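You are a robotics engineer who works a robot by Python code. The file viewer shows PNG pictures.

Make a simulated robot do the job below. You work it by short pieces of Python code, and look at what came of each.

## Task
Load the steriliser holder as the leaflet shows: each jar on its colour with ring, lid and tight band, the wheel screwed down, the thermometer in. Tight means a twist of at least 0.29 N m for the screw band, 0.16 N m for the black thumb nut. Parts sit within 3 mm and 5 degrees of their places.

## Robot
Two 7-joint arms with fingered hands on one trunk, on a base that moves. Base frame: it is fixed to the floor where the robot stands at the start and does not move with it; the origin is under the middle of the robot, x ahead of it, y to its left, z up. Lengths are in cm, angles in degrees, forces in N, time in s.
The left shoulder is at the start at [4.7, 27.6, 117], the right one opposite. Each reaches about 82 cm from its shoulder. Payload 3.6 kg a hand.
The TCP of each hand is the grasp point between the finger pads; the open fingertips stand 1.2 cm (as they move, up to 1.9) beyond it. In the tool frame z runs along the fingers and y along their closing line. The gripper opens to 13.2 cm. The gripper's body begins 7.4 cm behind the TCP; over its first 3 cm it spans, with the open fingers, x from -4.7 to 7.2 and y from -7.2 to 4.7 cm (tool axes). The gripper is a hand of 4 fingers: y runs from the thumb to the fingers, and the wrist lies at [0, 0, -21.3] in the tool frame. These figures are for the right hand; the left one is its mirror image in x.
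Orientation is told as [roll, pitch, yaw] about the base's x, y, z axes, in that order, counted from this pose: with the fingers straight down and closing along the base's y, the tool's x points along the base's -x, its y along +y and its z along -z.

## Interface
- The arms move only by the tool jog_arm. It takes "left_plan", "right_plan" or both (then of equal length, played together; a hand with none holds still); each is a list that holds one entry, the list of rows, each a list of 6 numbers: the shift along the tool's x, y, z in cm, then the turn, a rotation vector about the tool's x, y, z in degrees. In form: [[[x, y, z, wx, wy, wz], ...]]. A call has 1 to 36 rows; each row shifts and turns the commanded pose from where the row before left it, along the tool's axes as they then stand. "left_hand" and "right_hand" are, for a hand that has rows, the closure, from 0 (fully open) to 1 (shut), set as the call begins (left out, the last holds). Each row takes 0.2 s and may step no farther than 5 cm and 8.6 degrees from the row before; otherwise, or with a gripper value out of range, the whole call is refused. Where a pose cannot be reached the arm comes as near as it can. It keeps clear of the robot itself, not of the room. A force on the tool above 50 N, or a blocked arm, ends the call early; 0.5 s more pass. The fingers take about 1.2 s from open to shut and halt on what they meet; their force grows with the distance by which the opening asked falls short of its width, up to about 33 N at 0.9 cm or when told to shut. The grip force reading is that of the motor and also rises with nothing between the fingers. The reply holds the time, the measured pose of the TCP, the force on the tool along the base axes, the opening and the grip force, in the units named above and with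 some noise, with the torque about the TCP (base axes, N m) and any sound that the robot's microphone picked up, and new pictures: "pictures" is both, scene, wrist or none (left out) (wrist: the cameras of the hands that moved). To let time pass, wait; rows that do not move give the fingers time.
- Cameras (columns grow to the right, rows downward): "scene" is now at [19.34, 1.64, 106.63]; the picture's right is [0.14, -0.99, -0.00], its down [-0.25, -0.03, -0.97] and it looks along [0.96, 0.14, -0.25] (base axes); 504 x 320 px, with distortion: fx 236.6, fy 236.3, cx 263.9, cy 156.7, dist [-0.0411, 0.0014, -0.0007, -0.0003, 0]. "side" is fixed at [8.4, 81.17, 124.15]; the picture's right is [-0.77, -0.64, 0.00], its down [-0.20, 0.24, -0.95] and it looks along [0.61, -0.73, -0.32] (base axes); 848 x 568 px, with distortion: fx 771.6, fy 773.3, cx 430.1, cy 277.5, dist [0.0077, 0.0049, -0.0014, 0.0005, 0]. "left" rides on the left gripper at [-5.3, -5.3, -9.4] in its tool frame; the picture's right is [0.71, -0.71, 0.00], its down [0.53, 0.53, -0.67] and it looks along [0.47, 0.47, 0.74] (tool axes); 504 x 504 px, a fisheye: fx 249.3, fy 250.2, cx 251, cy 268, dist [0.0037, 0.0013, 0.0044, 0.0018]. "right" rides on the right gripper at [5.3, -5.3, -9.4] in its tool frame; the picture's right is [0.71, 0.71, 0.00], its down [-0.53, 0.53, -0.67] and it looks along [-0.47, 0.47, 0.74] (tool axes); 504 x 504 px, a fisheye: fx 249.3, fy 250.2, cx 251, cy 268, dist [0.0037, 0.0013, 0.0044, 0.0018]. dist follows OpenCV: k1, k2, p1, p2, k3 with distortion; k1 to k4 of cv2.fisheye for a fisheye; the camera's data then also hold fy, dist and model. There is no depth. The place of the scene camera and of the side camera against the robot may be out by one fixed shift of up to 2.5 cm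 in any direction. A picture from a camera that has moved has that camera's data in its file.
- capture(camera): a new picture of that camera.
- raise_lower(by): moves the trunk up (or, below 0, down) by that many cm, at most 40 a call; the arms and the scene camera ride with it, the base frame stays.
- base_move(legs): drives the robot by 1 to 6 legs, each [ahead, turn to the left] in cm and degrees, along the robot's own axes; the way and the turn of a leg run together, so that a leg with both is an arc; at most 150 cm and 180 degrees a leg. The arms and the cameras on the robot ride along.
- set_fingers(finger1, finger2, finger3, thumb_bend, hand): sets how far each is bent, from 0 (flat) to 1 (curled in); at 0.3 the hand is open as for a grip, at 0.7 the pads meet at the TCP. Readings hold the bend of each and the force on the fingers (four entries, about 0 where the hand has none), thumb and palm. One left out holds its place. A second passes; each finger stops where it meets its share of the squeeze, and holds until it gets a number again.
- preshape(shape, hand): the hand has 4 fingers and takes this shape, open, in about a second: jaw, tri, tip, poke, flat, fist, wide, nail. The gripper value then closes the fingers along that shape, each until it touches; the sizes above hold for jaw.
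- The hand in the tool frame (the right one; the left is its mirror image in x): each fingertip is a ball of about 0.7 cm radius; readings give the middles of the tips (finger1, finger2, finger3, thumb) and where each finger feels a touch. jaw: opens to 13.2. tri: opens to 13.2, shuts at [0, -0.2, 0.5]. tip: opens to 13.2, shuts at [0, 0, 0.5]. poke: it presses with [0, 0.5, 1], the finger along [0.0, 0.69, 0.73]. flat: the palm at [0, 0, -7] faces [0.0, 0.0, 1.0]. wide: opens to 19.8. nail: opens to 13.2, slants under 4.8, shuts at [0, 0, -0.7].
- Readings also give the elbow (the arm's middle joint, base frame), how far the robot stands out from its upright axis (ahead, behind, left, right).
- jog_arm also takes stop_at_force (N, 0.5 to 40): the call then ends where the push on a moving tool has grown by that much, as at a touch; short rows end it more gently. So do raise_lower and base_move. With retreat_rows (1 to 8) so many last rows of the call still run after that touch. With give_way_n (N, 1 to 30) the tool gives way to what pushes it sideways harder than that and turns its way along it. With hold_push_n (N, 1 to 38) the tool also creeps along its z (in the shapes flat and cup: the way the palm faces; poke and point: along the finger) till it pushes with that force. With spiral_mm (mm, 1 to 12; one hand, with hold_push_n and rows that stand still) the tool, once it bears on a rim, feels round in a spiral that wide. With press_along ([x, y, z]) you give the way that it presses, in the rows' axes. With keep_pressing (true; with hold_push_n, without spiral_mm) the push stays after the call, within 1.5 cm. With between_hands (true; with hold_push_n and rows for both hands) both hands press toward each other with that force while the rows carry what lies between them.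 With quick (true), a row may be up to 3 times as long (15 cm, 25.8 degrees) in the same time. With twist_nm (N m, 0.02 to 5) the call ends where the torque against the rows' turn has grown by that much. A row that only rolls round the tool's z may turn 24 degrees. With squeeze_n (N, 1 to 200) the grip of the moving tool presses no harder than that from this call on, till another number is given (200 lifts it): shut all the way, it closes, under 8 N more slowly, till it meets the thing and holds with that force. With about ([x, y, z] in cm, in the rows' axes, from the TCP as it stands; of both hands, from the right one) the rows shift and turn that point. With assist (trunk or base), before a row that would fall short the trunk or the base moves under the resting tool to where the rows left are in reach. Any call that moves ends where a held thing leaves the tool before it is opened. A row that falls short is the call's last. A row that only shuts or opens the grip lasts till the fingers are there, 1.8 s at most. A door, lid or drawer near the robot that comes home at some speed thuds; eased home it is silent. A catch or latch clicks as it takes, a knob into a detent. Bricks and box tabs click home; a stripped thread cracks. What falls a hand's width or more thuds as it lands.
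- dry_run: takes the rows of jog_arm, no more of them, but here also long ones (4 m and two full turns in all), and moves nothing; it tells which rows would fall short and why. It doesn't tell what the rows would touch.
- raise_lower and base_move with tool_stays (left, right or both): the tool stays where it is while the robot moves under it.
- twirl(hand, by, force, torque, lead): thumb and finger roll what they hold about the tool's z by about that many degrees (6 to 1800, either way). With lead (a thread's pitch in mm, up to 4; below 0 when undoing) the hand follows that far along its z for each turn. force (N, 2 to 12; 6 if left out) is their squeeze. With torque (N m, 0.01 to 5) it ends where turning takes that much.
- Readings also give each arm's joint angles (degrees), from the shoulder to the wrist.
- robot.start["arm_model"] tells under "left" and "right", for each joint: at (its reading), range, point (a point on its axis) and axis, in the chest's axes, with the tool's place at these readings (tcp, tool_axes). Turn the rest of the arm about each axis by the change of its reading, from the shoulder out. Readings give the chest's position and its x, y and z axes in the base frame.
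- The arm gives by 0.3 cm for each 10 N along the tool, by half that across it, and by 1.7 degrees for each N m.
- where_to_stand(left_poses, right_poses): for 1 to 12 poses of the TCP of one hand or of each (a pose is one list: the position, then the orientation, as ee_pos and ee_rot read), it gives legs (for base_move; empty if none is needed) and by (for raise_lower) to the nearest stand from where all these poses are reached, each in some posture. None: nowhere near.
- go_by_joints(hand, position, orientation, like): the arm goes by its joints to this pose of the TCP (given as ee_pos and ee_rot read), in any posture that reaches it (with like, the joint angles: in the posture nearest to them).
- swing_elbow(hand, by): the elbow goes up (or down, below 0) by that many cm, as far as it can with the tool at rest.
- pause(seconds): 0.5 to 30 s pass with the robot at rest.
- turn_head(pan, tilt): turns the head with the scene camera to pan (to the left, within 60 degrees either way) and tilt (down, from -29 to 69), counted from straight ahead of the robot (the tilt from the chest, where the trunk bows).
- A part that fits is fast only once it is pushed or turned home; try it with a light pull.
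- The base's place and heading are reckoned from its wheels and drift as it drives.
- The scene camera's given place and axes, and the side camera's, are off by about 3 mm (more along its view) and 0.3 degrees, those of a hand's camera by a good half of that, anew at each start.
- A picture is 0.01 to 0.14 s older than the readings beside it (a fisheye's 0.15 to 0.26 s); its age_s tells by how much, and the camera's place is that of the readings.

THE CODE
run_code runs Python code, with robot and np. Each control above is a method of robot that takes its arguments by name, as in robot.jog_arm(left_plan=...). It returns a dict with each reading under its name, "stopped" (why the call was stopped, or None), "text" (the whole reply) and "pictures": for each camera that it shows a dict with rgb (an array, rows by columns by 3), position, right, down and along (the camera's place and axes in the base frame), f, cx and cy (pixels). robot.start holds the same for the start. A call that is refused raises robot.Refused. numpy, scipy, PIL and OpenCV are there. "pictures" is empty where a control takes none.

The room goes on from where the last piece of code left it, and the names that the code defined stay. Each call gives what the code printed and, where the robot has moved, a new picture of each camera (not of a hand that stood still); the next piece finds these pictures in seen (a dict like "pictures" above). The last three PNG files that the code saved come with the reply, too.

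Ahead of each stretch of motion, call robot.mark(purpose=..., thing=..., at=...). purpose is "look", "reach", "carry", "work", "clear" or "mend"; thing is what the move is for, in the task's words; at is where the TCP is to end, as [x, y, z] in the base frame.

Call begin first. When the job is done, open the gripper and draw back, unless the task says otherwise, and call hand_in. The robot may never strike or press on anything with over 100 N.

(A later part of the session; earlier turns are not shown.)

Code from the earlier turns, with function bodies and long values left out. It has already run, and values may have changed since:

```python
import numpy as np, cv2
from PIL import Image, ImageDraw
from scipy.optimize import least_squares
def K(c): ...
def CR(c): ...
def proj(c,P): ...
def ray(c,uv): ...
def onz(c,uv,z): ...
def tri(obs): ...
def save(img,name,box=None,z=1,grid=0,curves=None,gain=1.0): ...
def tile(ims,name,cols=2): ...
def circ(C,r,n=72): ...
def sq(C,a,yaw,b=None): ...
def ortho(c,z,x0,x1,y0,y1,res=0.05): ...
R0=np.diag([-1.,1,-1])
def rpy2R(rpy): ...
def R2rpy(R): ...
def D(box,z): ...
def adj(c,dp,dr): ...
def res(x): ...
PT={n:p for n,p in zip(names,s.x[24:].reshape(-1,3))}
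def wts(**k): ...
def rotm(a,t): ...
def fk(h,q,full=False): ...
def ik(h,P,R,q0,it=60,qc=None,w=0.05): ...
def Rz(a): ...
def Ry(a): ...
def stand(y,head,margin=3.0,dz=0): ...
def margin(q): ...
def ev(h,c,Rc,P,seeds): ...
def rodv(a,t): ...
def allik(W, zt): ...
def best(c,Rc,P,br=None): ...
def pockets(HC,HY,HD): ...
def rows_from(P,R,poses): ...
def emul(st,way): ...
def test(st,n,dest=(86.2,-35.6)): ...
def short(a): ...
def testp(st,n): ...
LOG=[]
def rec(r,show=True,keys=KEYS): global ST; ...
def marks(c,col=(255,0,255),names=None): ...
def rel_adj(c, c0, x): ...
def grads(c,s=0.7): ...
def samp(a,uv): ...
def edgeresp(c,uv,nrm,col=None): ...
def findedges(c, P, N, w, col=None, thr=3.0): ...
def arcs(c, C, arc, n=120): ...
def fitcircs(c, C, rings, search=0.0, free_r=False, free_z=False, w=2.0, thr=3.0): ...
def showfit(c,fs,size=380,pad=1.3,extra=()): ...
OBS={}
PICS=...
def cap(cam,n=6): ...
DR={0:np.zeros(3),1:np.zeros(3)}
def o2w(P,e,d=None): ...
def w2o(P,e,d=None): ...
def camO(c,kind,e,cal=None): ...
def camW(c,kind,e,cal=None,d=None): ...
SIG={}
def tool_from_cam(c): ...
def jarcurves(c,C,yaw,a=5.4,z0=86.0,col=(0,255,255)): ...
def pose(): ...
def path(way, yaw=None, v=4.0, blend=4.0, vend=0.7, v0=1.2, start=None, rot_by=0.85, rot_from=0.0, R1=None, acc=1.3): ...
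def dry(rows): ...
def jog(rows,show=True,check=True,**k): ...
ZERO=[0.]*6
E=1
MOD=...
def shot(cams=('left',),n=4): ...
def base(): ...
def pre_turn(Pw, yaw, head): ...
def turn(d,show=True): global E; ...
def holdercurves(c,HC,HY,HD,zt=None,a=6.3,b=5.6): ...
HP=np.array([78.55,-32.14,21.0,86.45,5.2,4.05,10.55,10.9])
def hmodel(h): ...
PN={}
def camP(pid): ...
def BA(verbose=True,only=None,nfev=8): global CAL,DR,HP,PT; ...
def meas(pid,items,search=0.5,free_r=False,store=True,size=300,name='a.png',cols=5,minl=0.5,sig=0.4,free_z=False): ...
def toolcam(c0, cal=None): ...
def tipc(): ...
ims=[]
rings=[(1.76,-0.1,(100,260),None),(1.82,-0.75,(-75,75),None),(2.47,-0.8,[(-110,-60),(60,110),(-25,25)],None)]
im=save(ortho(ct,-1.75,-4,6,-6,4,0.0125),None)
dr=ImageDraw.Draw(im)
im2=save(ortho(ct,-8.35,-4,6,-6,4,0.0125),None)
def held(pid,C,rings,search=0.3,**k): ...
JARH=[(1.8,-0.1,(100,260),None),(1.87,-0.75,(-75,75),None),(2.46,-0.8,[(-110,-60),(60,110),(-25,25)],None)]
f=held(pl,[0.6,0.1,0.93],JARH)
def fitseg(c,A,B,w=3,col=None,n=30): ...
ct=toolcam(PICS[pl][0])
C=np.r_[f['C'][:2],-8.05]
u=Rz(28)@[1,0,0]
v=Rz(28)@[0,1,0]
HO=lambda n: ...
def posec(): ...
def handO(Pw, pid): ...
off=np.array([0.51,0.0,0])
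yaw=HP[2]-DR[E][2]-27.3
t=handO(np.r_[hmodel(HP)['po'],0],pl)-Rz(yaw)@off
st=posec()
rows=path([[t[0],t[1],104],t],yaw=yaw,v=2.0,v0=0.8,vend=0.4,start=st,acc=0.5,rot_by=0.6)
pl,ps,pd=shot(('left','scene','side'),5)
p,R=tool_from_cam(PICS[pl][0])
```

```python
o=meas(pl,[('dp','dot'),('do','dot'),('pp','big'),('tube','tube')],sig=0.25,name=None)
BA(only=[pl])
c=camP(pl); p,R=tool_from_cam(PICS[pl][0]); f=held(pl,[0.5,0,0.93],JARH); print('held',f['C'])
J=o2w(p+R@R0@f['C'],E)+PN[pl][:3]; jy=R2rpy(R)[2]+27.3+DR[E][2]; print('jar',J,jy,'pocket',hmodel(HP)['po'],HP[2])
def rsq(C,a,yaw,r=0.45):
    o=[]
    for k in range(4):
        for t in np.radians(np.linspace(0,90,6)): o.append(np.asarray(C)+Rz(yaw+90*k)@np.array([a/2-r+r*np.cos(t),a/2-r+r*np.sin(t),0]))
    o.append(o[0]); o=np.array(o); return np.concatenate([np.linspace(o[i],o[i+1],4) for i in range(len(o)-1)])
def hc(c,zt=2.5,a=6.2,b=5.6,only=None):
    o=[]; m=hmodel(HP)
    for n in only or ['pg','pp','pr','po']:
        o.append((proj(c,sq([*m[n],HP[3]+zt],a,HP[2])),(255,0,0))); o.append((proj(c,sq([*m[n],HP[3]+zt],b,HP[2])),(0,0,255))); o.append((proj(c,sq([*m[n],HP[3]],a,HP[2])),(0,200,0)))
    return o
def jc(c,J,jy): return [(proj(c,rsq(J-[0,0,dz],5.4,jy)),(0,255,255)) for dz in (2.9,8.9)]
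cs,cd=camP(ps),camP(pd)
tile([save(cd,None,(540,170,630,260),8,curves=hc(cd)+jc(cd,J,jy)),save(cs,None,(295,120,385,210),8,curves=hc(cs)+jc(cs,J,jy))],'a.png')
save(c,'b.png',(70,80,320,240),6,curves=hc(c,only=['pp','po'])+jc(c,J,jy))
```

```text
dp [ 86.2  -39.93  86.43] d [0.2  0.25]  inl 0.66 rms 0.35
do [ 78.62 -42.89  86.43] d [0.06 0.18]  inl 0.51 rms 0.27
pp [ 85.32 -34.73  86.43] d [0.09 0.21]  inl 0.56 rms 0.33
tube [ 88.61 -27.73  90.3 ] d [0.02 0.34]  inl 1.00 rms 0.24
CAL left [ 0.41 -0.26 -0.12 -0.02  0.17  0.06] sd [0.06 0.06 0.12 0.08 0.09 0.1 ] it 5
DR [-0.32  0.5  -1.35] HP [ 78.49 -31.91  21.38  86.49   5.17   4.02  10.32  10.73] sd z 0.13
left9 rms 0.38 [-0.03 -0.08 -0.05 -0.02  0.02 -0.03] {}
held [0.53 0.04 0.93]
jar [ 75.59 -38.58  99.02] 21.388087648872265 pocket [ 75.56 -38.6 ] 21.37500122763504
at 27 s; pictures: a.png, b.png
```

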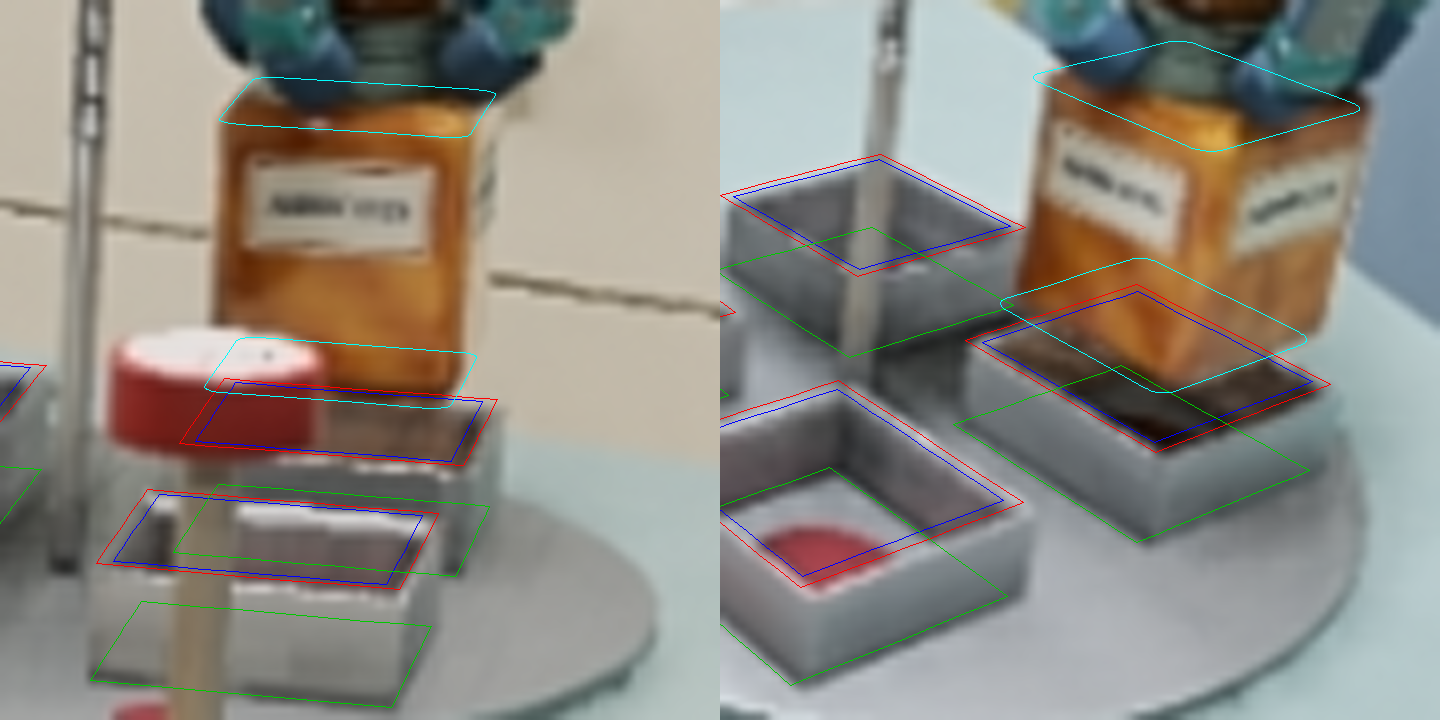

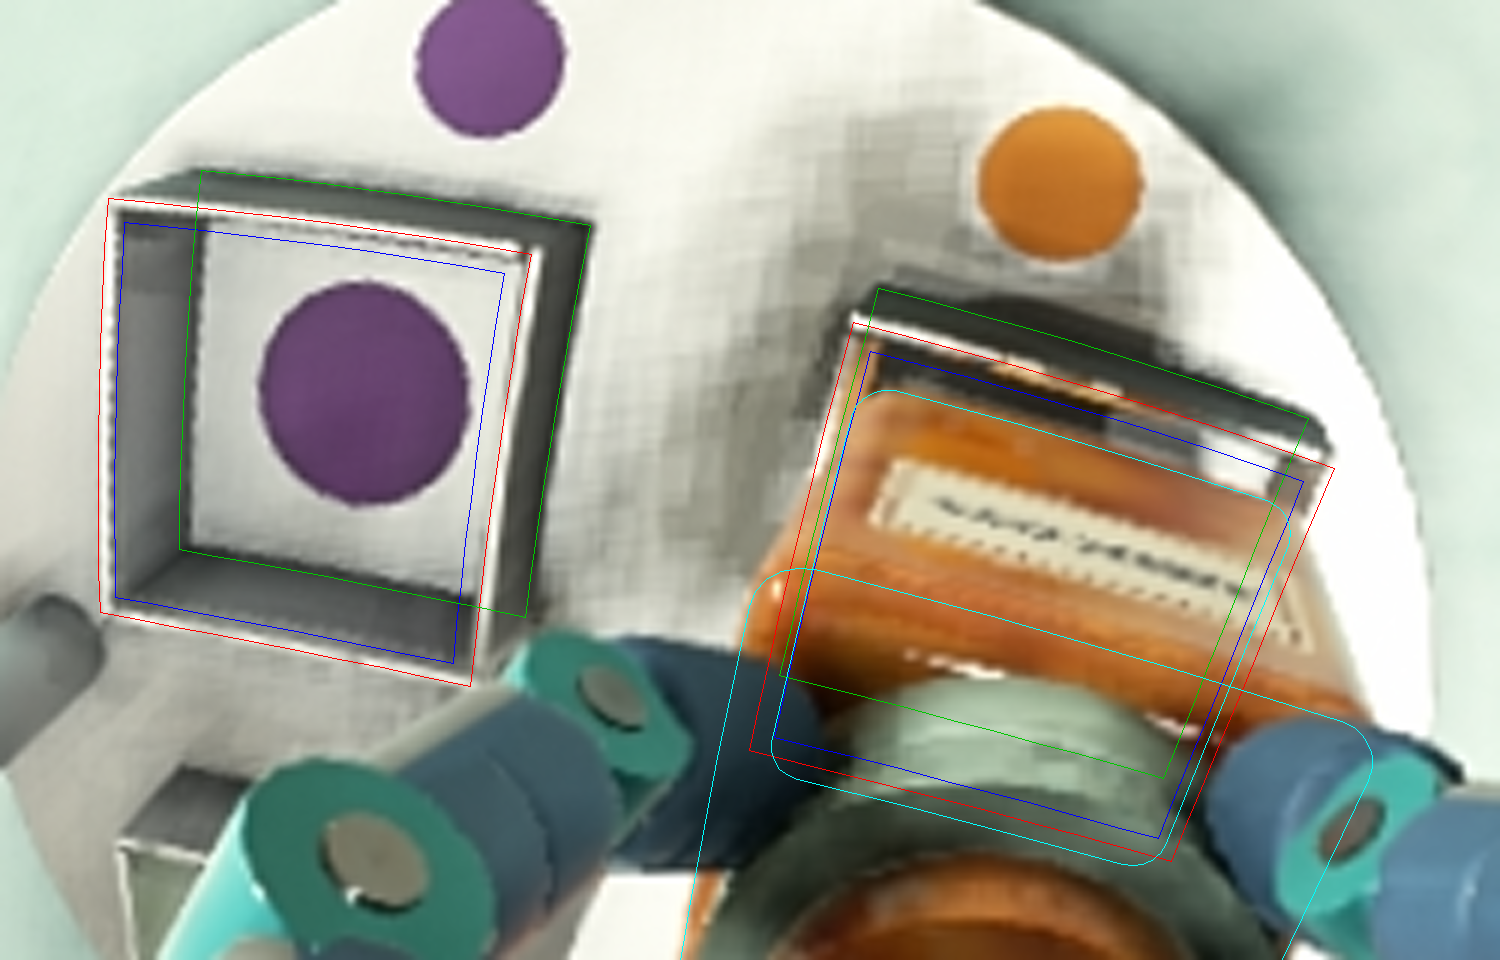

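```python
p,R=posec()
rows=path([[p[0]+0.0,p[1]+0.08,96.9],[p[0],p[1]+0.08,94.3]],v=0.45,v0=0.4,vend=0.25,start=(p,R),blend=0.3,acc=0.1)
print(len(rows))
r=jog(rows,stop_at_force=5)
print(posec()[0])
```

```text
9
clock 30.1; stopped stopped in row 9 (left hand): the force on the tool changed by as much as was asked; the commanded pose now lies on the row's line, as far along as the tool got; ee_pos [75.96, -37.81, 94.51]; ee_rot [0.0, -0.2, -4.6]; contact_force [-1.4, -0.3, 0.7]; wrist_torque [0.01, -0.03, 0.0]; opening 4.26; finger_force 15.3; finger forces [14.2, 12.5, 11.6, 0.0, 13.9, 0.1]; fingertips [[-3.46, -0.04, 0.51], [-0.06, 2.77, 0.47], [2.13, 0.06, 0.43], [0.05, -2.58, 0.47]]; joint angles [74.4, 49.6, -77.2, 73.2, -91.0, 78.9, -0.7]; 
  * left_touch [[-3.06, -0.01, 0.52], [-0.14, 2.32, 0.54], [1.72, 0.0, 0.53], [0.04, -2.32, 0.5]]
  * left joints allow a turn about the tool's z of [170.0, -170.0]
  * stopped in row 9 (left hand) the force on the tool changed by as much as was asked; the commanded pose now lies on the row's line, as far along as the tool got
[ 76.03 -37.66  94.5 ]
at 30 s; pictures: scene, left, side
```

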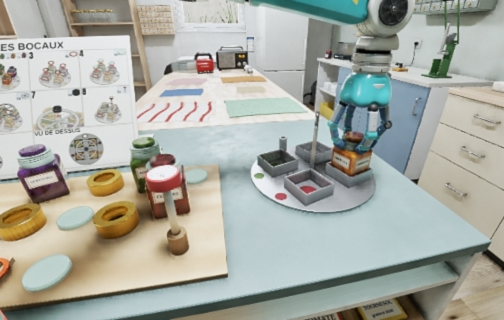

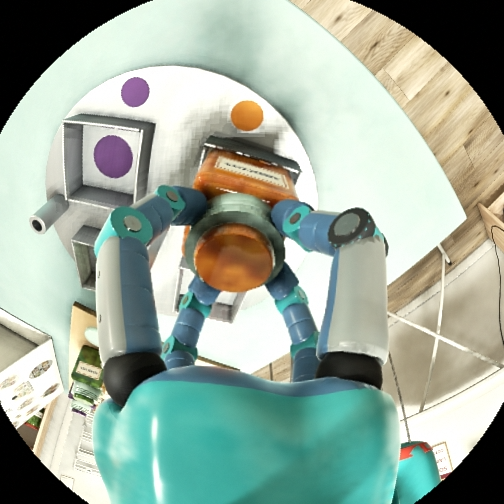

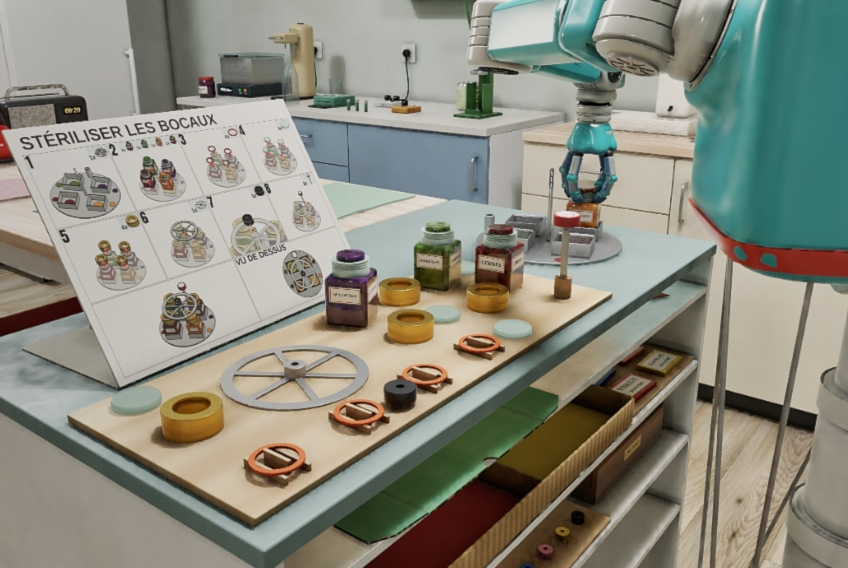

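```python
MOD['dot']=[(1.06,0)]; MOD['big']=[(1.76,0)]
pl=shot()
o=meas(pl,[('dp','dot'),('do','dot'),('pp','big'),('tube','tube')],sig=0.25,name=None,free_r=True)
o=meas('left9',[('dp','dot'),('do','dot'),('pp','big'),('tube','tube')],sig=0.25,name=None,free_r=True)
f=held(pl,[0.5,0,0.93],JARH); print('held',f['C'])
def release(thing,c):
    robot.mark(purpose='clear',thing=thing,at=[float(v) for v in pose()[0]])
    r=jog([ZERO],show=False,left_hand=c); print('opened',r['clock'],r['left_opening'],r['left_finger forces'],r['left_contact_force'],r['left_fingertips']); return r
def M(purpose,thing,at): robot.mark(purpose=purpose,thing=thing,at=[round(float(v),1) for v in at])
r=release('orange jar',0.47)
if max(r['left_finger forces'])<0.5:
    p,R=posec(); t=w2o(PT['jr'],E); print(t)
    M('reach','red jar',[t[0],t[1],94.9])
    rows=path([[p[0],p[1],104.5],[t[0],t[1],104.5],[t[0],t[1],99.5]],yaw=8.3,v=4,v0=0.8,vend=0.6,start=(p,R),blend=5,acc=0.8,rot_from=0.25)
    r=jog(rows)
```

```text
dp [ 85.86 -40.06  86.5 ] d [-0.14 -0.01] ('r', array([1.08])) inl 1.00 rms 0.08
do [ 78.44 -42.93  86.49] d [-0.07  0.04] ('r', array([1.07])) inl 1.00 rms 0.11
pp [ 85.12 -34.81  86.49] d [-0.07  0.03] ('r', array([1.77])) inl 1.00 rms 0.09
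tube [ 88.42 -28.02  90.39] d [-0.06 -0.03] ('r', array([0.54])) inl 1.00 rms 0.06
dp [ 85.97 -40.07  86.5 ] d [-0.03 -0.01] ('r', array([1.08])) inl 1.00 rms 0.09
do [ 78.55 -43.    86.49] d [ 0.04 -0.03] ('r', array([1.07])) inl 1.00 rms 0.10
pp [ 85.18 -34.81  86.49] d [-0.01  0.03] ('r', array([1.77])) inl 1.00 rms 0.09
tube [ 88.44 -27.96  90.39] d [-0.03  0.03] ('r', array([0.54])) inl 1.00 rms 0.08
held [0.5  0.05 0.93]
opened 31.5 7.07 [0.1, 0.0, 0.0, 0.0, 0.0, 0.0] [0.4, -0.4, -0.6] [[-4.42, 0.0, 0.53], [-0.04, 4.09, 0.5], [4.22, 0.0, 0.45], [-0.05, -4.14, 0.48]]
[70.67 -4.78 95.72]
clock 35.0; stopped None; ee_pos [70.84, -4.57, 99.29]; ee_rot [-0.1, -0.2, 8.2]; contact_force [0.0, -0.1, 1.3]; wrist_torque [0.0, 0.0, -0.05]; opening 7.01; finger_force 0.1; finger forces [0.0, 0.1, 0.0, 0.0, 0.0, 0.1]; fingertips [[-4.15, 0.0, 0.48], [-0.05, 4.18, 0.52], [4.22, 0.0, 0.45], [-0.05, -4.14, 0.48]]; joint angles [56.1, 113.9, -75.4, 140.6, -90.0, 62.5, 15.3]; 
  * left joints allow a turn about the tool's z of [180.0, -150.0]
at 35 s; pictures: scene, left, side
```

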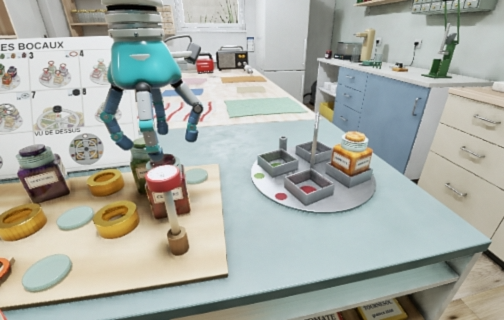

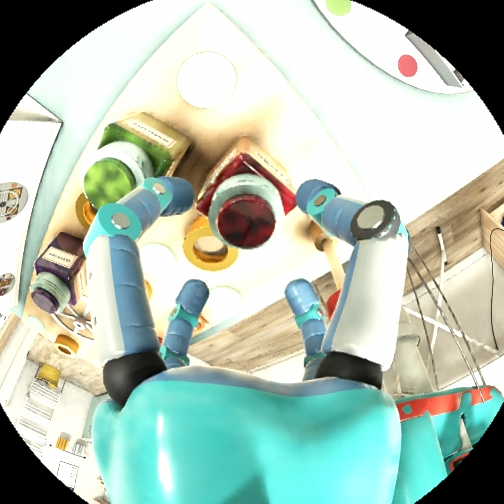

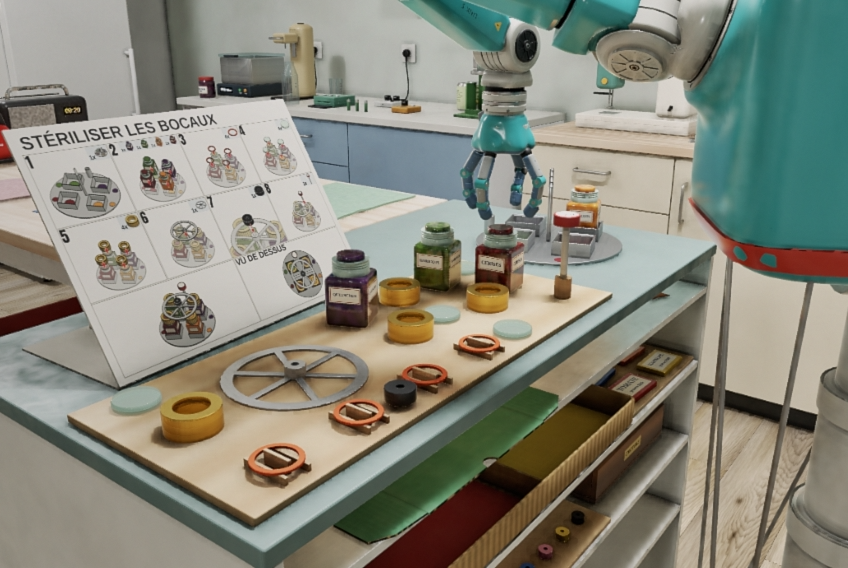

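```python
MOD['dot']=[(1.07,0)]; MOD['big']=[(1.77,0)]; MOD['tube']=[(0.54,0,None,(1,1,1))]
MOD['jar']=[(1.8,-0.1,(100,260),None),(1.86,-0.75,(-75,75),None)]
pl=shot()
o=meas(pl,[('jr','jar'),('jg','jar'),('bD','band'),('dr','dot'),('jp','jar')],minl=0.6)
BA(only=[pl,'left9','left10'])
def local(pid,n,m,search=0.4,P=None,show=None):
    # part in the frame of this very picture's reported hand pose
    c=camO(*PICS[pid]); P=handO(PT[n],pid) if P is None else np.array(P,float)
    f=fitcircs(c,P,MOD[m],search=search); print('local',n,f['C'],'inl %.2f'%f['inl'])
    if show: showfit(c,f,500).save(show)
    return f
f=local(pl,'jr','jar'); p,R=posec(); print(p,R2rpy(R))
```

```text
jr [70.2  -5.22 95.72] d [-0.2   0.22]  inl 0.71 rms 0.37
jg [77.89 -0.34 95.73] d [-0.03  0.28]  inl 0.59 rms 0.31
bD [67.12  2.03 89.07] d [0.   0.17]  inl 0.92 rms 0.28
dr [ 70.91 -23.6   86.49] d [-0.08  0.16]  inl 1.00 rms 0.11
jp [77.44 17.59 95.72] d [0.03 0.35]  inl 0.98 rms 0.21
CAL left [ 0.42 -0.26 -0.11 -0.03  0.19 -0.01] sd [0.06 0.06 0.12 0.08 0.08 0.09] it 4
DR [-0.24  0.31 -1.26] HP [ 78.54 -31.94  21.42  86.46   5.18   3.99  10.35  10.76] sd z 0.12
left9 rms 0.39 [-0.05 -0.06 -0.05 -0.02  0.03 -0.05] {}
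left10 rms 0.15 [ 0.04 -0.01  0.02 -0.   -0.02  0.03] {}
left11 rms 0.49 [ 0.03 -0.05 -0.04 -0.02  0.    0.01] {}
local jr [70.46 -4.62 95.79] inl 0.70
[70.83 -4.59 99.24] [-0.21 -0.    7.99]
at 35 s; pictures: a.png
```

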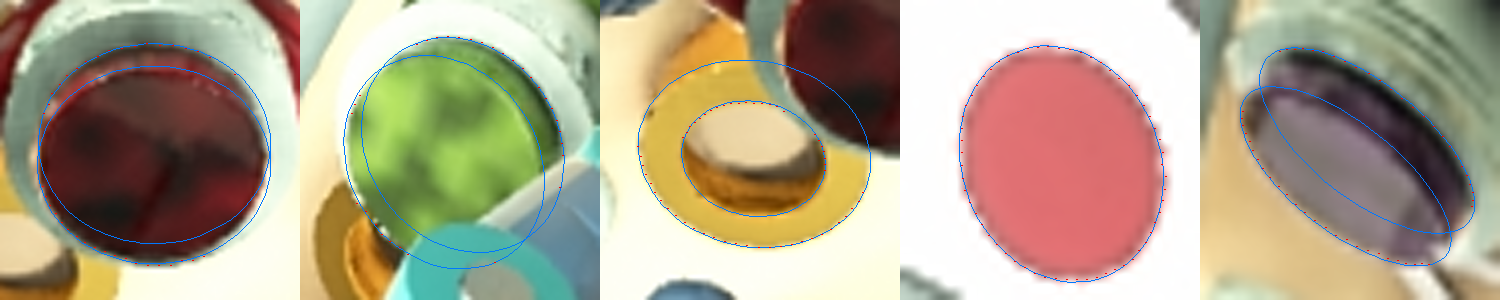

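```python
def down_and_grip(t,z,squeeze,force=4,extra=3,yaw=None,v=0.55):
    p,R=posec()
    rows=path([[t[0],t[1],max(z+1.0,p[2]-1.5)],[t[0],t[1],z]],yaw=yaw,v=v,v0=0.5,vend=0.4,start=(p,R),blend=0.5,rot_by=0.5)
    r=jog(rows,stop_at_force=force)
    if r['stopped'] is None and max(r['left_finger forces'])<0.5:
        r=jog([ZERO]*(1+extra),left_hand=1.0,squeeze_n=squeeze)
    print('cam tcp',posec()[0]); return r
r=down_and_grip([70.5,-4.65],94.85,15)
```

```text
clock 37.1; stopped None; ee_pos [70.6, -4.86, 95.14]; ee_rot [-0.1, -0.1, 8.2]; contact_force [0.3, -0.9, 0.0]; wrist_torque [-0.01, 0.02, 0.01]; opening 7.01; finger_force 0.0; finger forces [0.1, 0.0, 0.0, 0.0, 0.0, 0.0]; fingertips [[-4.15, 0.0, 0.48], [-0.05, 4.18, 0.52], [4.22, 0.0, 0.45], [-0.05, -4.14, 0.48]]; joint angles [51.1, 108.3, -78.2, 139.2, -99.1, 58.6, 20.5]; 
  * left joints allow a turn about the tool's z of [190.0, -150.0]
clock 39.4; stopped None; ee_pos [70.43, -4.86, 94.93]; ee_rot [-0.1, -0.1, 8.2]; contact_force [-0.6, -0.5, 0.0]; wrist_torque [-0.03, 0.04, -0.02]; opening 4.05; finger_force 14.7; finger forces [12.6, 12.9, 12.7, 0.0, 11.3, 0.0]; fingertips [[-3.07, 0.02, 0.57], [-0.01, 3.2, 0.54], [2.37, -0.02, 0.56], [0.02, -2.37, 0.46]]; joint angles [51.0, 108.2, -78.2, 139.3, -99.3, 58.5, 20.7]; 
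  * left_mean force [-0.12, -0.26, 0.05]
  * left_touch [[-2.67, 0.08, 0.44], [-0.09, 2.8, 0.52], [2.01, 0.1, 0.47], [-0.13, -1.99, 0.48]]
  * right_mean force [0.1, 0.06, -0.03]
  * left joints allow a turn about the tool's z of [190.0, -150.0]
cam tcp [70.46 -4.8  94.93]
at 39 s; pictures: scene, left, side
```

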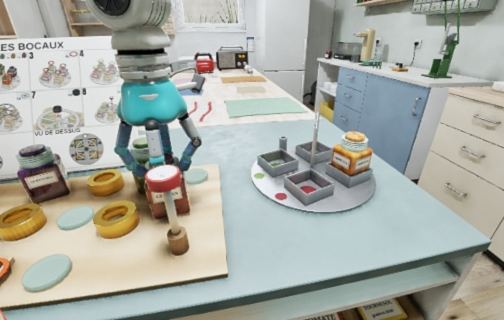

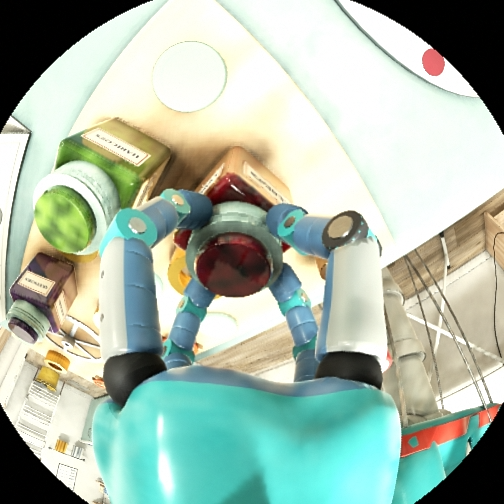

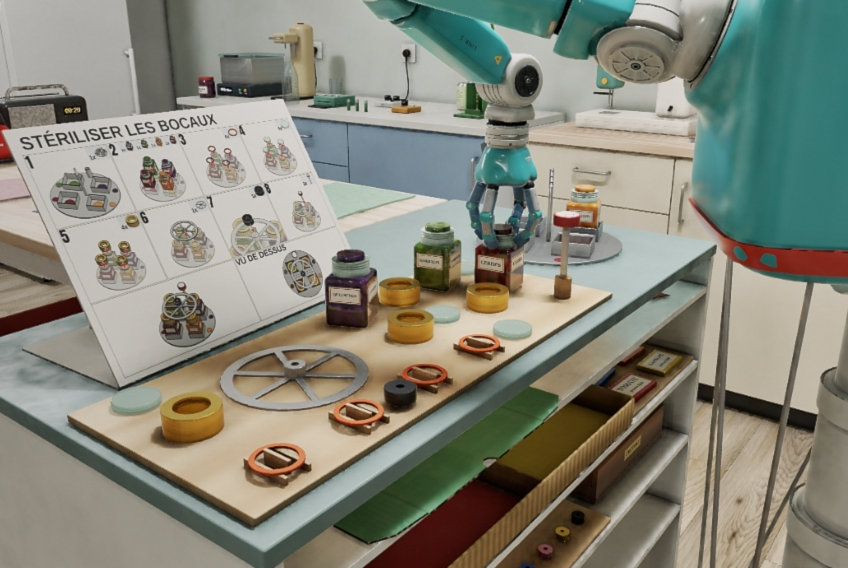

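```python
def jar_in_hand(pid,yaw0,z=0.9,name='a.png'):
    ct=toolcam(PICS[pid][0]); f=fitcircs(ct,np.r_[tipc(),z],JARH,search=0.35,free_z=True); C=np.r_[f['C'][:2],f['C'][2]-8.95]; out=[]; ex=[]
    for k in range(4):
        u=Rz(yaw0+90*k)@[1,0,0]; v=Rz(yaw0+90*k)@[0,1,0]; mid=C-2.65*v
        d=ct['position']-mid
        if d@(-v)>0.8:
            e=fitseg(ct,mid-1.9*u,mid+1.9*u,4); out.append(e); ex.append((proj(ct,np.linspace(mid-1.9*u,mid+1.9*u,9)),(0,255,0)))
    print('tips',tipc(),'cam',f['C'],'inl %.2f'%f['inl'],'edges',np.array(out))
    if name: showfit(ct,f,700,1.25,ex).save(name)
    return f,yaw0+np.mean([e[1] for e in out])
pl=shot(); f,jy=jar_in_hand(pl,0); print(jy)
```

```text
tips [0.35 0.42] cam [0.04 0.52 0.68] inl 0.87 edges [[ 0.09  1.83 30.  ]
 [-0.12  3.28 30.  ]]
2.554462617369547
at 39 s; pictures: a.png
```

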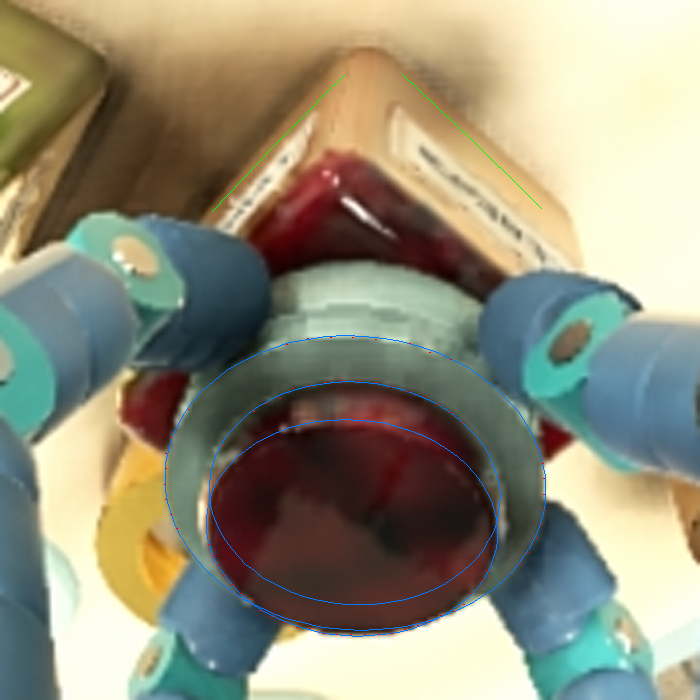

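```python
def aim(Pw,off,yaw,pid=None):
    return handO(np.r_[Pw[:2],0],pid)-Rz(yaw)@np.r_[off[:2],0]
HYO=lambda: HP[2]-DR[E][2]
yaw=HYO()-2.5; t=aim(hmodel(HP)['pr'],[0.12,0.43],yaw,'left9'); print(t,yaw)
p,R=posec(); M('carry','red jar',[t[0],t[1],94.6])
rows=path([[p[0],p[1],101.0],[t[0],t[1],101.5],[t[0],t[1],97.9]],yaw=yaw,v=3.2,v0=0.6,vend=0.35,start=(p,R),blend=3.2,acc=0.55,rot_from=0.25)
r=jog(rows)
pl,ps,pd=shot(('left','scene','side'),5)
```

```text
[ 72.61 -28.58   0.05] 20.17989295278077
clock 42.9; stopped None; ee_pos [72.7, -28.69, 97.58]; ee_rot [0.4, 0.1, 20.5]; contact_force [-0.3, -0.2, -2.6]; wrist_torque [0.04, -0.03, -0.02]; opening 4.03; finger_force 15.1; finger forces [14.0, 13.3, 12.4, 0.1, 11.1, 0.1]; fingertips [[-3.07, 0.02, 0.57], [0.06, 3.11, 0.54], [2.37, -0.02, 0.56], [0.02, -2.37, 0.46]]; joint angles [72.9, 67.4, -76.4, 102.8, -89.9, 79.2, 36.4]; 
  * left_touch [[-2.76, 0.07, 0.47], [-0.13, 2.79, 0.53], [1.88, 0.15, 0.45], [-0.12, -1.97, 0.42]]
  * left joints allow a turn about the tool's z of [200.0, -130.0]
at 43 s; pictures: scene, left, side
```

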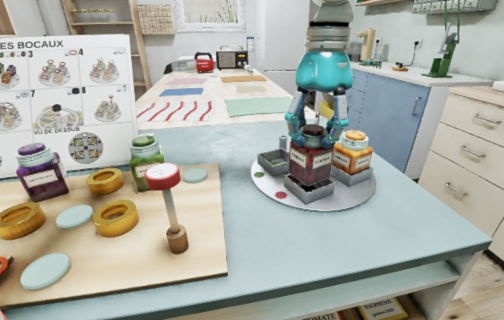

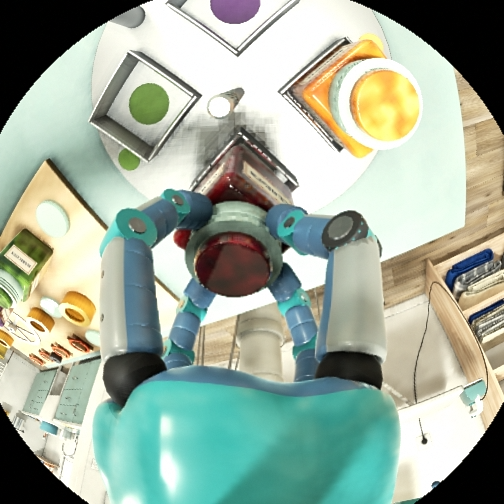

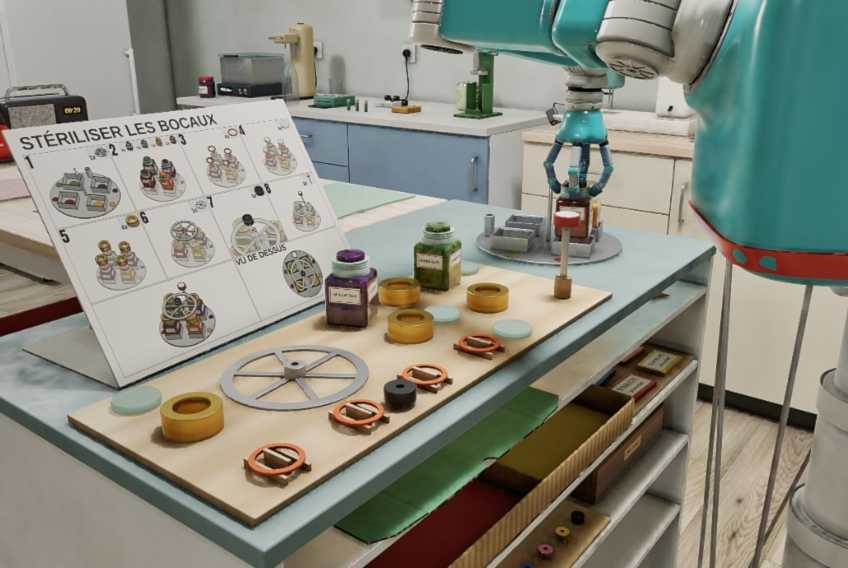

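```python
MOD['rod']=[(0.33,0)]
PT['Jo']=np.r_[hmodel(HP)['po'],HP[3]+9.1]
o=meas(pl,[('pg','big'),('Jo','jar'),('pp','big')],sig=0.25,name=None,minl=0.5)
f=fitcircs(camP(pl),PT['rod'],[(0.3,0)],search=0.3,free_r=True); print('rod',f['C'],f['r'],f['inl']); OBS[pl]['rod']=f['uv']; SIG[(pl,'rod')]=1.0
BA(only=[pl]); print(PT['Jo'],PT['rod'])
def check_jar(pl,ps,pocket,yaw0,box=(150,90,340,300)):
    f,jy=jar_in_hand(pl,yaw0,name=None); c=camP(pl); p,R=tool_from_cam(PICS[pl][0])
    J=o2w(p+R@R0@f['C'],E)+PN[pl][:3]; jyw=R2rpy(R)[2]+jy+DR[E][2]; print('tcp',p,R2rpy(R),'jar',J,round(jyw,1),'pocket',hmodel(HP)[pocket],round(HP[2],1),'move',hmodel(HP)[pocket]-J[:2])
    cs=camP(ps); u=proj(cs,J-[0,0,7])
    tile([save(c,None,box,4.2,curves=hc(c,2.35,6.3,5.75,only=[pocket])+jc(c,J,jyw)),save(cs,None,(u[0]-38,u[1]-46,u[0]+38,u[1]+42),10,curves=hc(cs,2.35,6.3,5.75,only=[pocket])+jc(cs,J,jyw))],'a.png')
    return J,jyw
J,jyw=check_jar(pl,ps,'pr',2.5)
```

```text
pg [ 81.67 -25.31  86.46] d [ 0.19 -0.09]  inl 1.00 rms 0.14
Jo [ 75.91 -38.74  95.56] d [ 0.29 -0.09]  inl 0.45 rms 0.32
pp [ 85.41 -34.92  86.46] d [ 0.15 -0.05]  inl 0.51 rms 0.12
rod [ 78.73 -32.    99.34] [0.3] 1.0
CAL left [ 0.39 -0.25 -0.06 -0.01  0.19 -0.03] sd [0.06 0.06 0.11 0.07 0.08 0.08] it 3
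DR [-0.26  0.33 -1.26] HP [ 78.57 -31.88  21.4   86.42   5.18   4.    10.35  10.74] sd z 0.11
left13 rms 0.23 [-0.1   0.04  0.02  0.01  0.02  0.01] {}
[ 75.61 -38.65  95.56] [ 78.58 -31.89  99.31]
tips [0.35 0.37] cam [0.08 0.58 0.63] inl 0.86 edges [[ 0.1  -0.53 30.  ]
 [ 0.14  0.14 30.  ]]
tcp [ 72.82 -28.48  97.55] [ 0.37 -0.04 20.38] jar [ 71.88 -28.66  98.21] 21.4 pocket [ 71.87 -28.95] 21.4 move [-0.01 -0.29]
at 43 s; pictures: a.png
```

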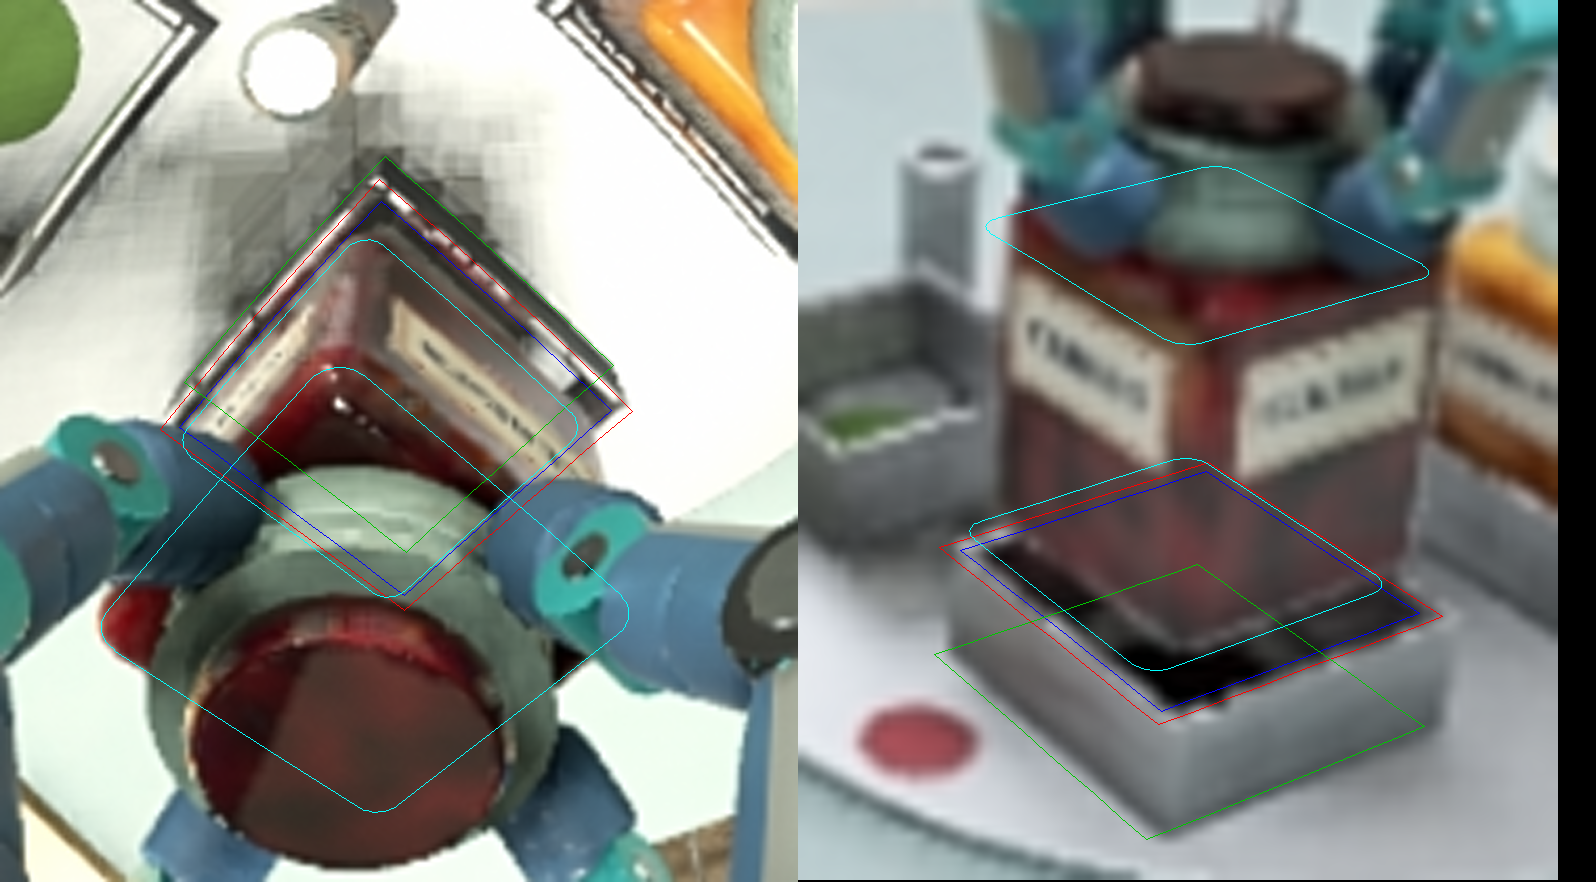

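```python
def lower(dxy,z,force=5,v=0.45,dyaw=0):
    p,R=posec(); y=R2rpy(R)[2]+dyaw
    rows=path([[p[0]+dxy[0],p[1]+dxy[1],p[2]-0.35],[p[0]+dxy[0],p[1]+dxy[1],z]],yaw=y,v=v,v0=0.3,vend=0.25,start=(p,R),blend=0.15,acc=0.1,rot_by=0.2)
    r=jog(rows,stop_at_force=force); print('cam tcp',posec()[0]); return r
r=lower([0,0.0],94.2)
```

```text
clock 45.2; stopped None; ee_pos [72.76, -28.66, 94.68]; ee_rot [-0.4, 0.1, 20.2]; contact_force [-3.0, -1.2, 0.6]; wrist_torque [0.03, 0.11, -0.08]; opening 4.07; finger_force 14.5; finger forces [13.9, 14.4, 13.6, 0.0, 11.9, 0.0]; fingertips [[-3.07, 0.02, 0.57], [0.06, 3.11, 0.54], [2.37, -0.02, 0.56], [0.02, -2.37, 0.46]]; joint angles [70.0, 65.9, -77.4, 102.0, -93.2, 76.0, 36.6]; 
  * left_touch [[-2.72, 0.1, 0.47], [-0.12, 2.79, 0.5], [1.88, 0.06, 0.47], [-0.1, -1.93, 0.52]]
  * left joints allow a turn about the tool's z of [200.0, -130.0]
cam tcp [ 72.63 -28.52  94.57]
at 45 s; pictures: scene, left, side
```

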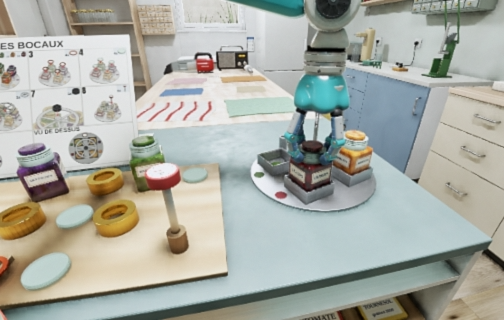

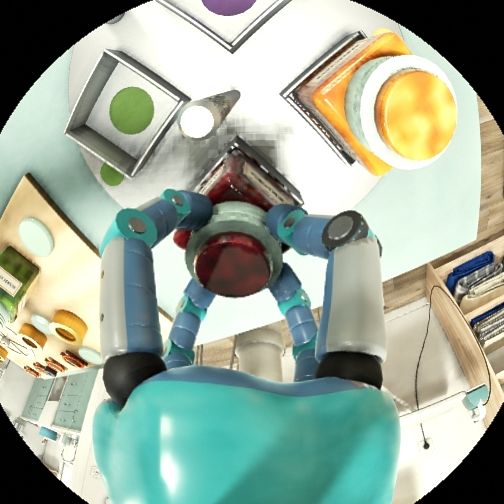

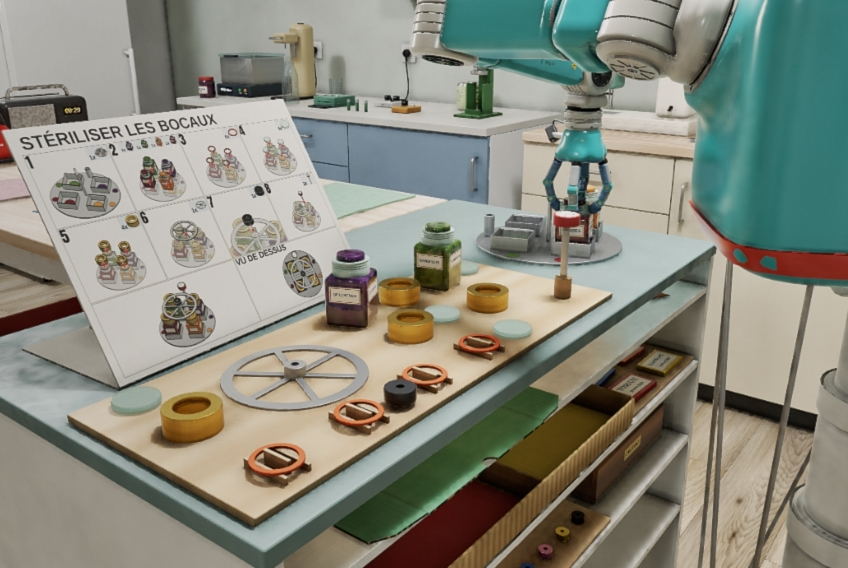

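```python
pl=shot()
o=meas(pl,[('pg','big'),('Jo','jar')],sig=0.3,name='a.png',minl=0.45,free_z=True)
f=fitcircs(camP(pl),PT['rod'],[(0.3,0)],search=0.3,free_r=True); print('rod',f['C'],f['r'],f['inl']); OBS[pl]['rod']=f['uv']; SIG[(pl,'rod')]=1.5
r=release('red jar',0.47)
if max(r['left_finger forces'])<0.5:
    p,R=posec(); print(p); t=w2o(PT['jg'],E); print(t)
    M('reach','green jar',[t[0],t[1],94.9])
    rows=path([[p[0],p[1],102.5],[t[0],t[1],102.5],[t[0],t[1],99.3]],yaw=17,v=3.6,v0=0.7,vend=0.3,start=(p,R),blend=4,acc=0.55,rot_from=0.25)
    r=jog(rows); print(posec()[0])
```

```text
pg [ 81.44 -25.16  86.43] d [-0.08  0.02]  inl 1.00 rms 0.08
Jo [ 75.67 -38.64  95.5 ] d [0.06 0.01]  inl 0.50 rms 0.23
rod [ 78.52 -31.88  99.31] [0.3] 1.0
opened 46.8 7.09 [0.0, 0.0, 0.0, 0.1, 0.0, 0.0] [-0.1, -1.1, 0.2] [[-4.19, 0.05, 0.54], [0.05, 4.26, 0.52], [4.14, -0.05, 0.47], [-0.01, -4.11, 0.52]]
[ 72.74 -28.52  94.59]
[78.04  0.36 95.71]
clock 50.4; stopped None; ee_pos [77.94, 0.46, 99.15]; ee_rot [-0.2, -0.1, 17.1]; contact_force [-0.1, 0.0, 0.6]; wrist_torque [0.02, 0.0, 0.01]; opening 7.08; finger_force 0.1; finger forces [0.0, 0.0, 0.1, 0.0, 0.0, 0.1]; fingertips [[-4.19, 0.05, 0.54], [0.09, 4.19, 0.54], [4.14, -0.05, 0.47], [-0.01, -4.11, 0.52]]; joint angles [54.5, 121.1, -80.4, 128.2, -81.9, 57.9, 1.5]; 
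  * left joints allow a turn about the tool's z of [170.0, -170.0]
[77.83  0.47 99.17]
at 50 s; pictures: scene, left, side, a.png
```

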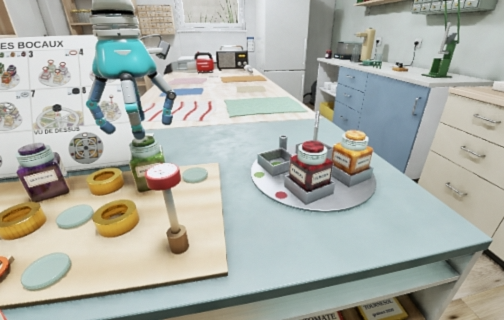

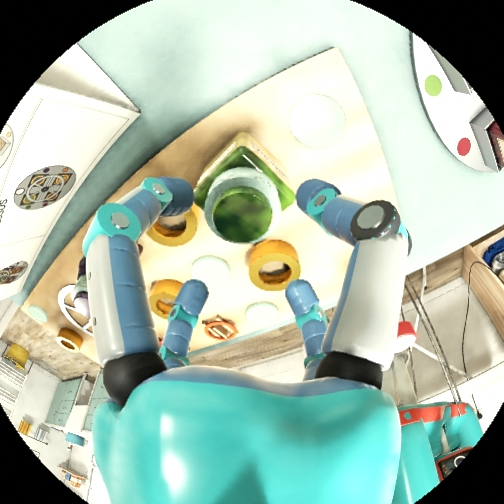

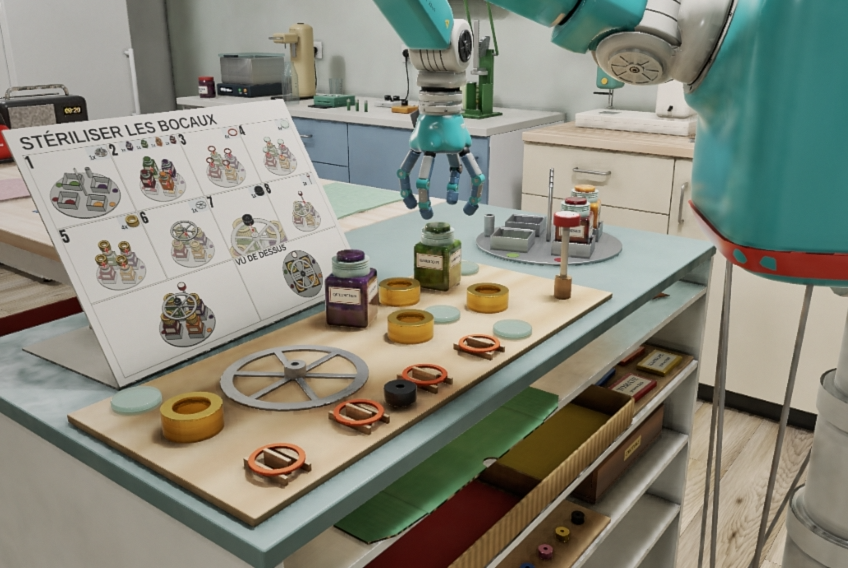

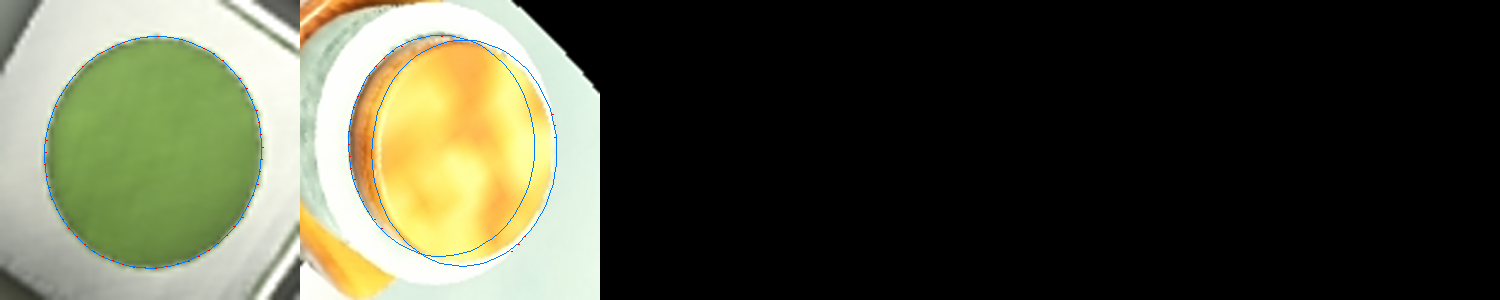

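```python
print(posec()[0]); pl=shot(); print(posec()[0])
o=meas(pl,[('jg','jar'),('bD','band'),('dr','dot'),('dg','dot'),('l4','lid')],minl=0.6); OBS[pl].pop('l4',None)
BA(only=[pl,'left13','left14'])
f=local(pl,'jg','jar')
c=camO(*PICS[pl]); g=fitcircs(c,f['C'],MOD['jar']+[(2.46,-0.8,[(-110,110)],None)],search=0.2,free_z=True); print(g['C'],g['inl'])
g=fitcircs(c,f['C'],MOD['jar']+[(2.46,-0.8,[(-110,110)],None)],search=0.2,free_r=True); print(g['C'],g['r'],g['inl']); showfit(c,g,600).save('b.png')
```

```text
[77.83  0.47 99.17]
[77.83  0.47 99.17]
jg [77.99 -0.37 95.71] d [0.04 0.18]  inl 0.75 rms 0.35
bD [67.24  2.   89.01] d [0.09 0.08]  inl 0.87 rms 0.35
dr [ 71.18 -23.55  86.41] d [0.11 0.17]  inl 1.00 rms 0.09
dg [ 78.56 -20.66  86.42] d [0.05 0.13]  inl 1.00 rms 0.15
l4 [79.05 -8.14 87.27] d [ 0.03 -0.06]  inl 0.88 rms 0.30
CAL left [ 0.39 -0.26 -0.07 -0.02  0.19 -0.01] sd [0.05 0.06 0.11 0.07 0.07 0.07] it 3
DR [-0.23  0.24 -1.26] HP [ 78.59 -31.96  21.39  86.38   5.18   4.    10.36  10.76] sd z 0.11
left13 rms 0.22 [-0.11  0.06  0.02  0.01  0.02  0.01] {}
left14 rms 0.22 [ 0.05 -0.    0.   -0.01 -0.01 -0.01] {}
left15 rms 0.18 [-0.03 -0.05  0.01 -0.01  0.01 -0.  ] {}
local jg [78.05  0.54 95.68] inl 0.75
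[77.86  0.59 95.31] 0.8146067415730337
[78.01  0.5  95.68] [1.73 1.85 2.4 ] 0.8258426966292135
at 50 s; pictures: a.png, b.png
```

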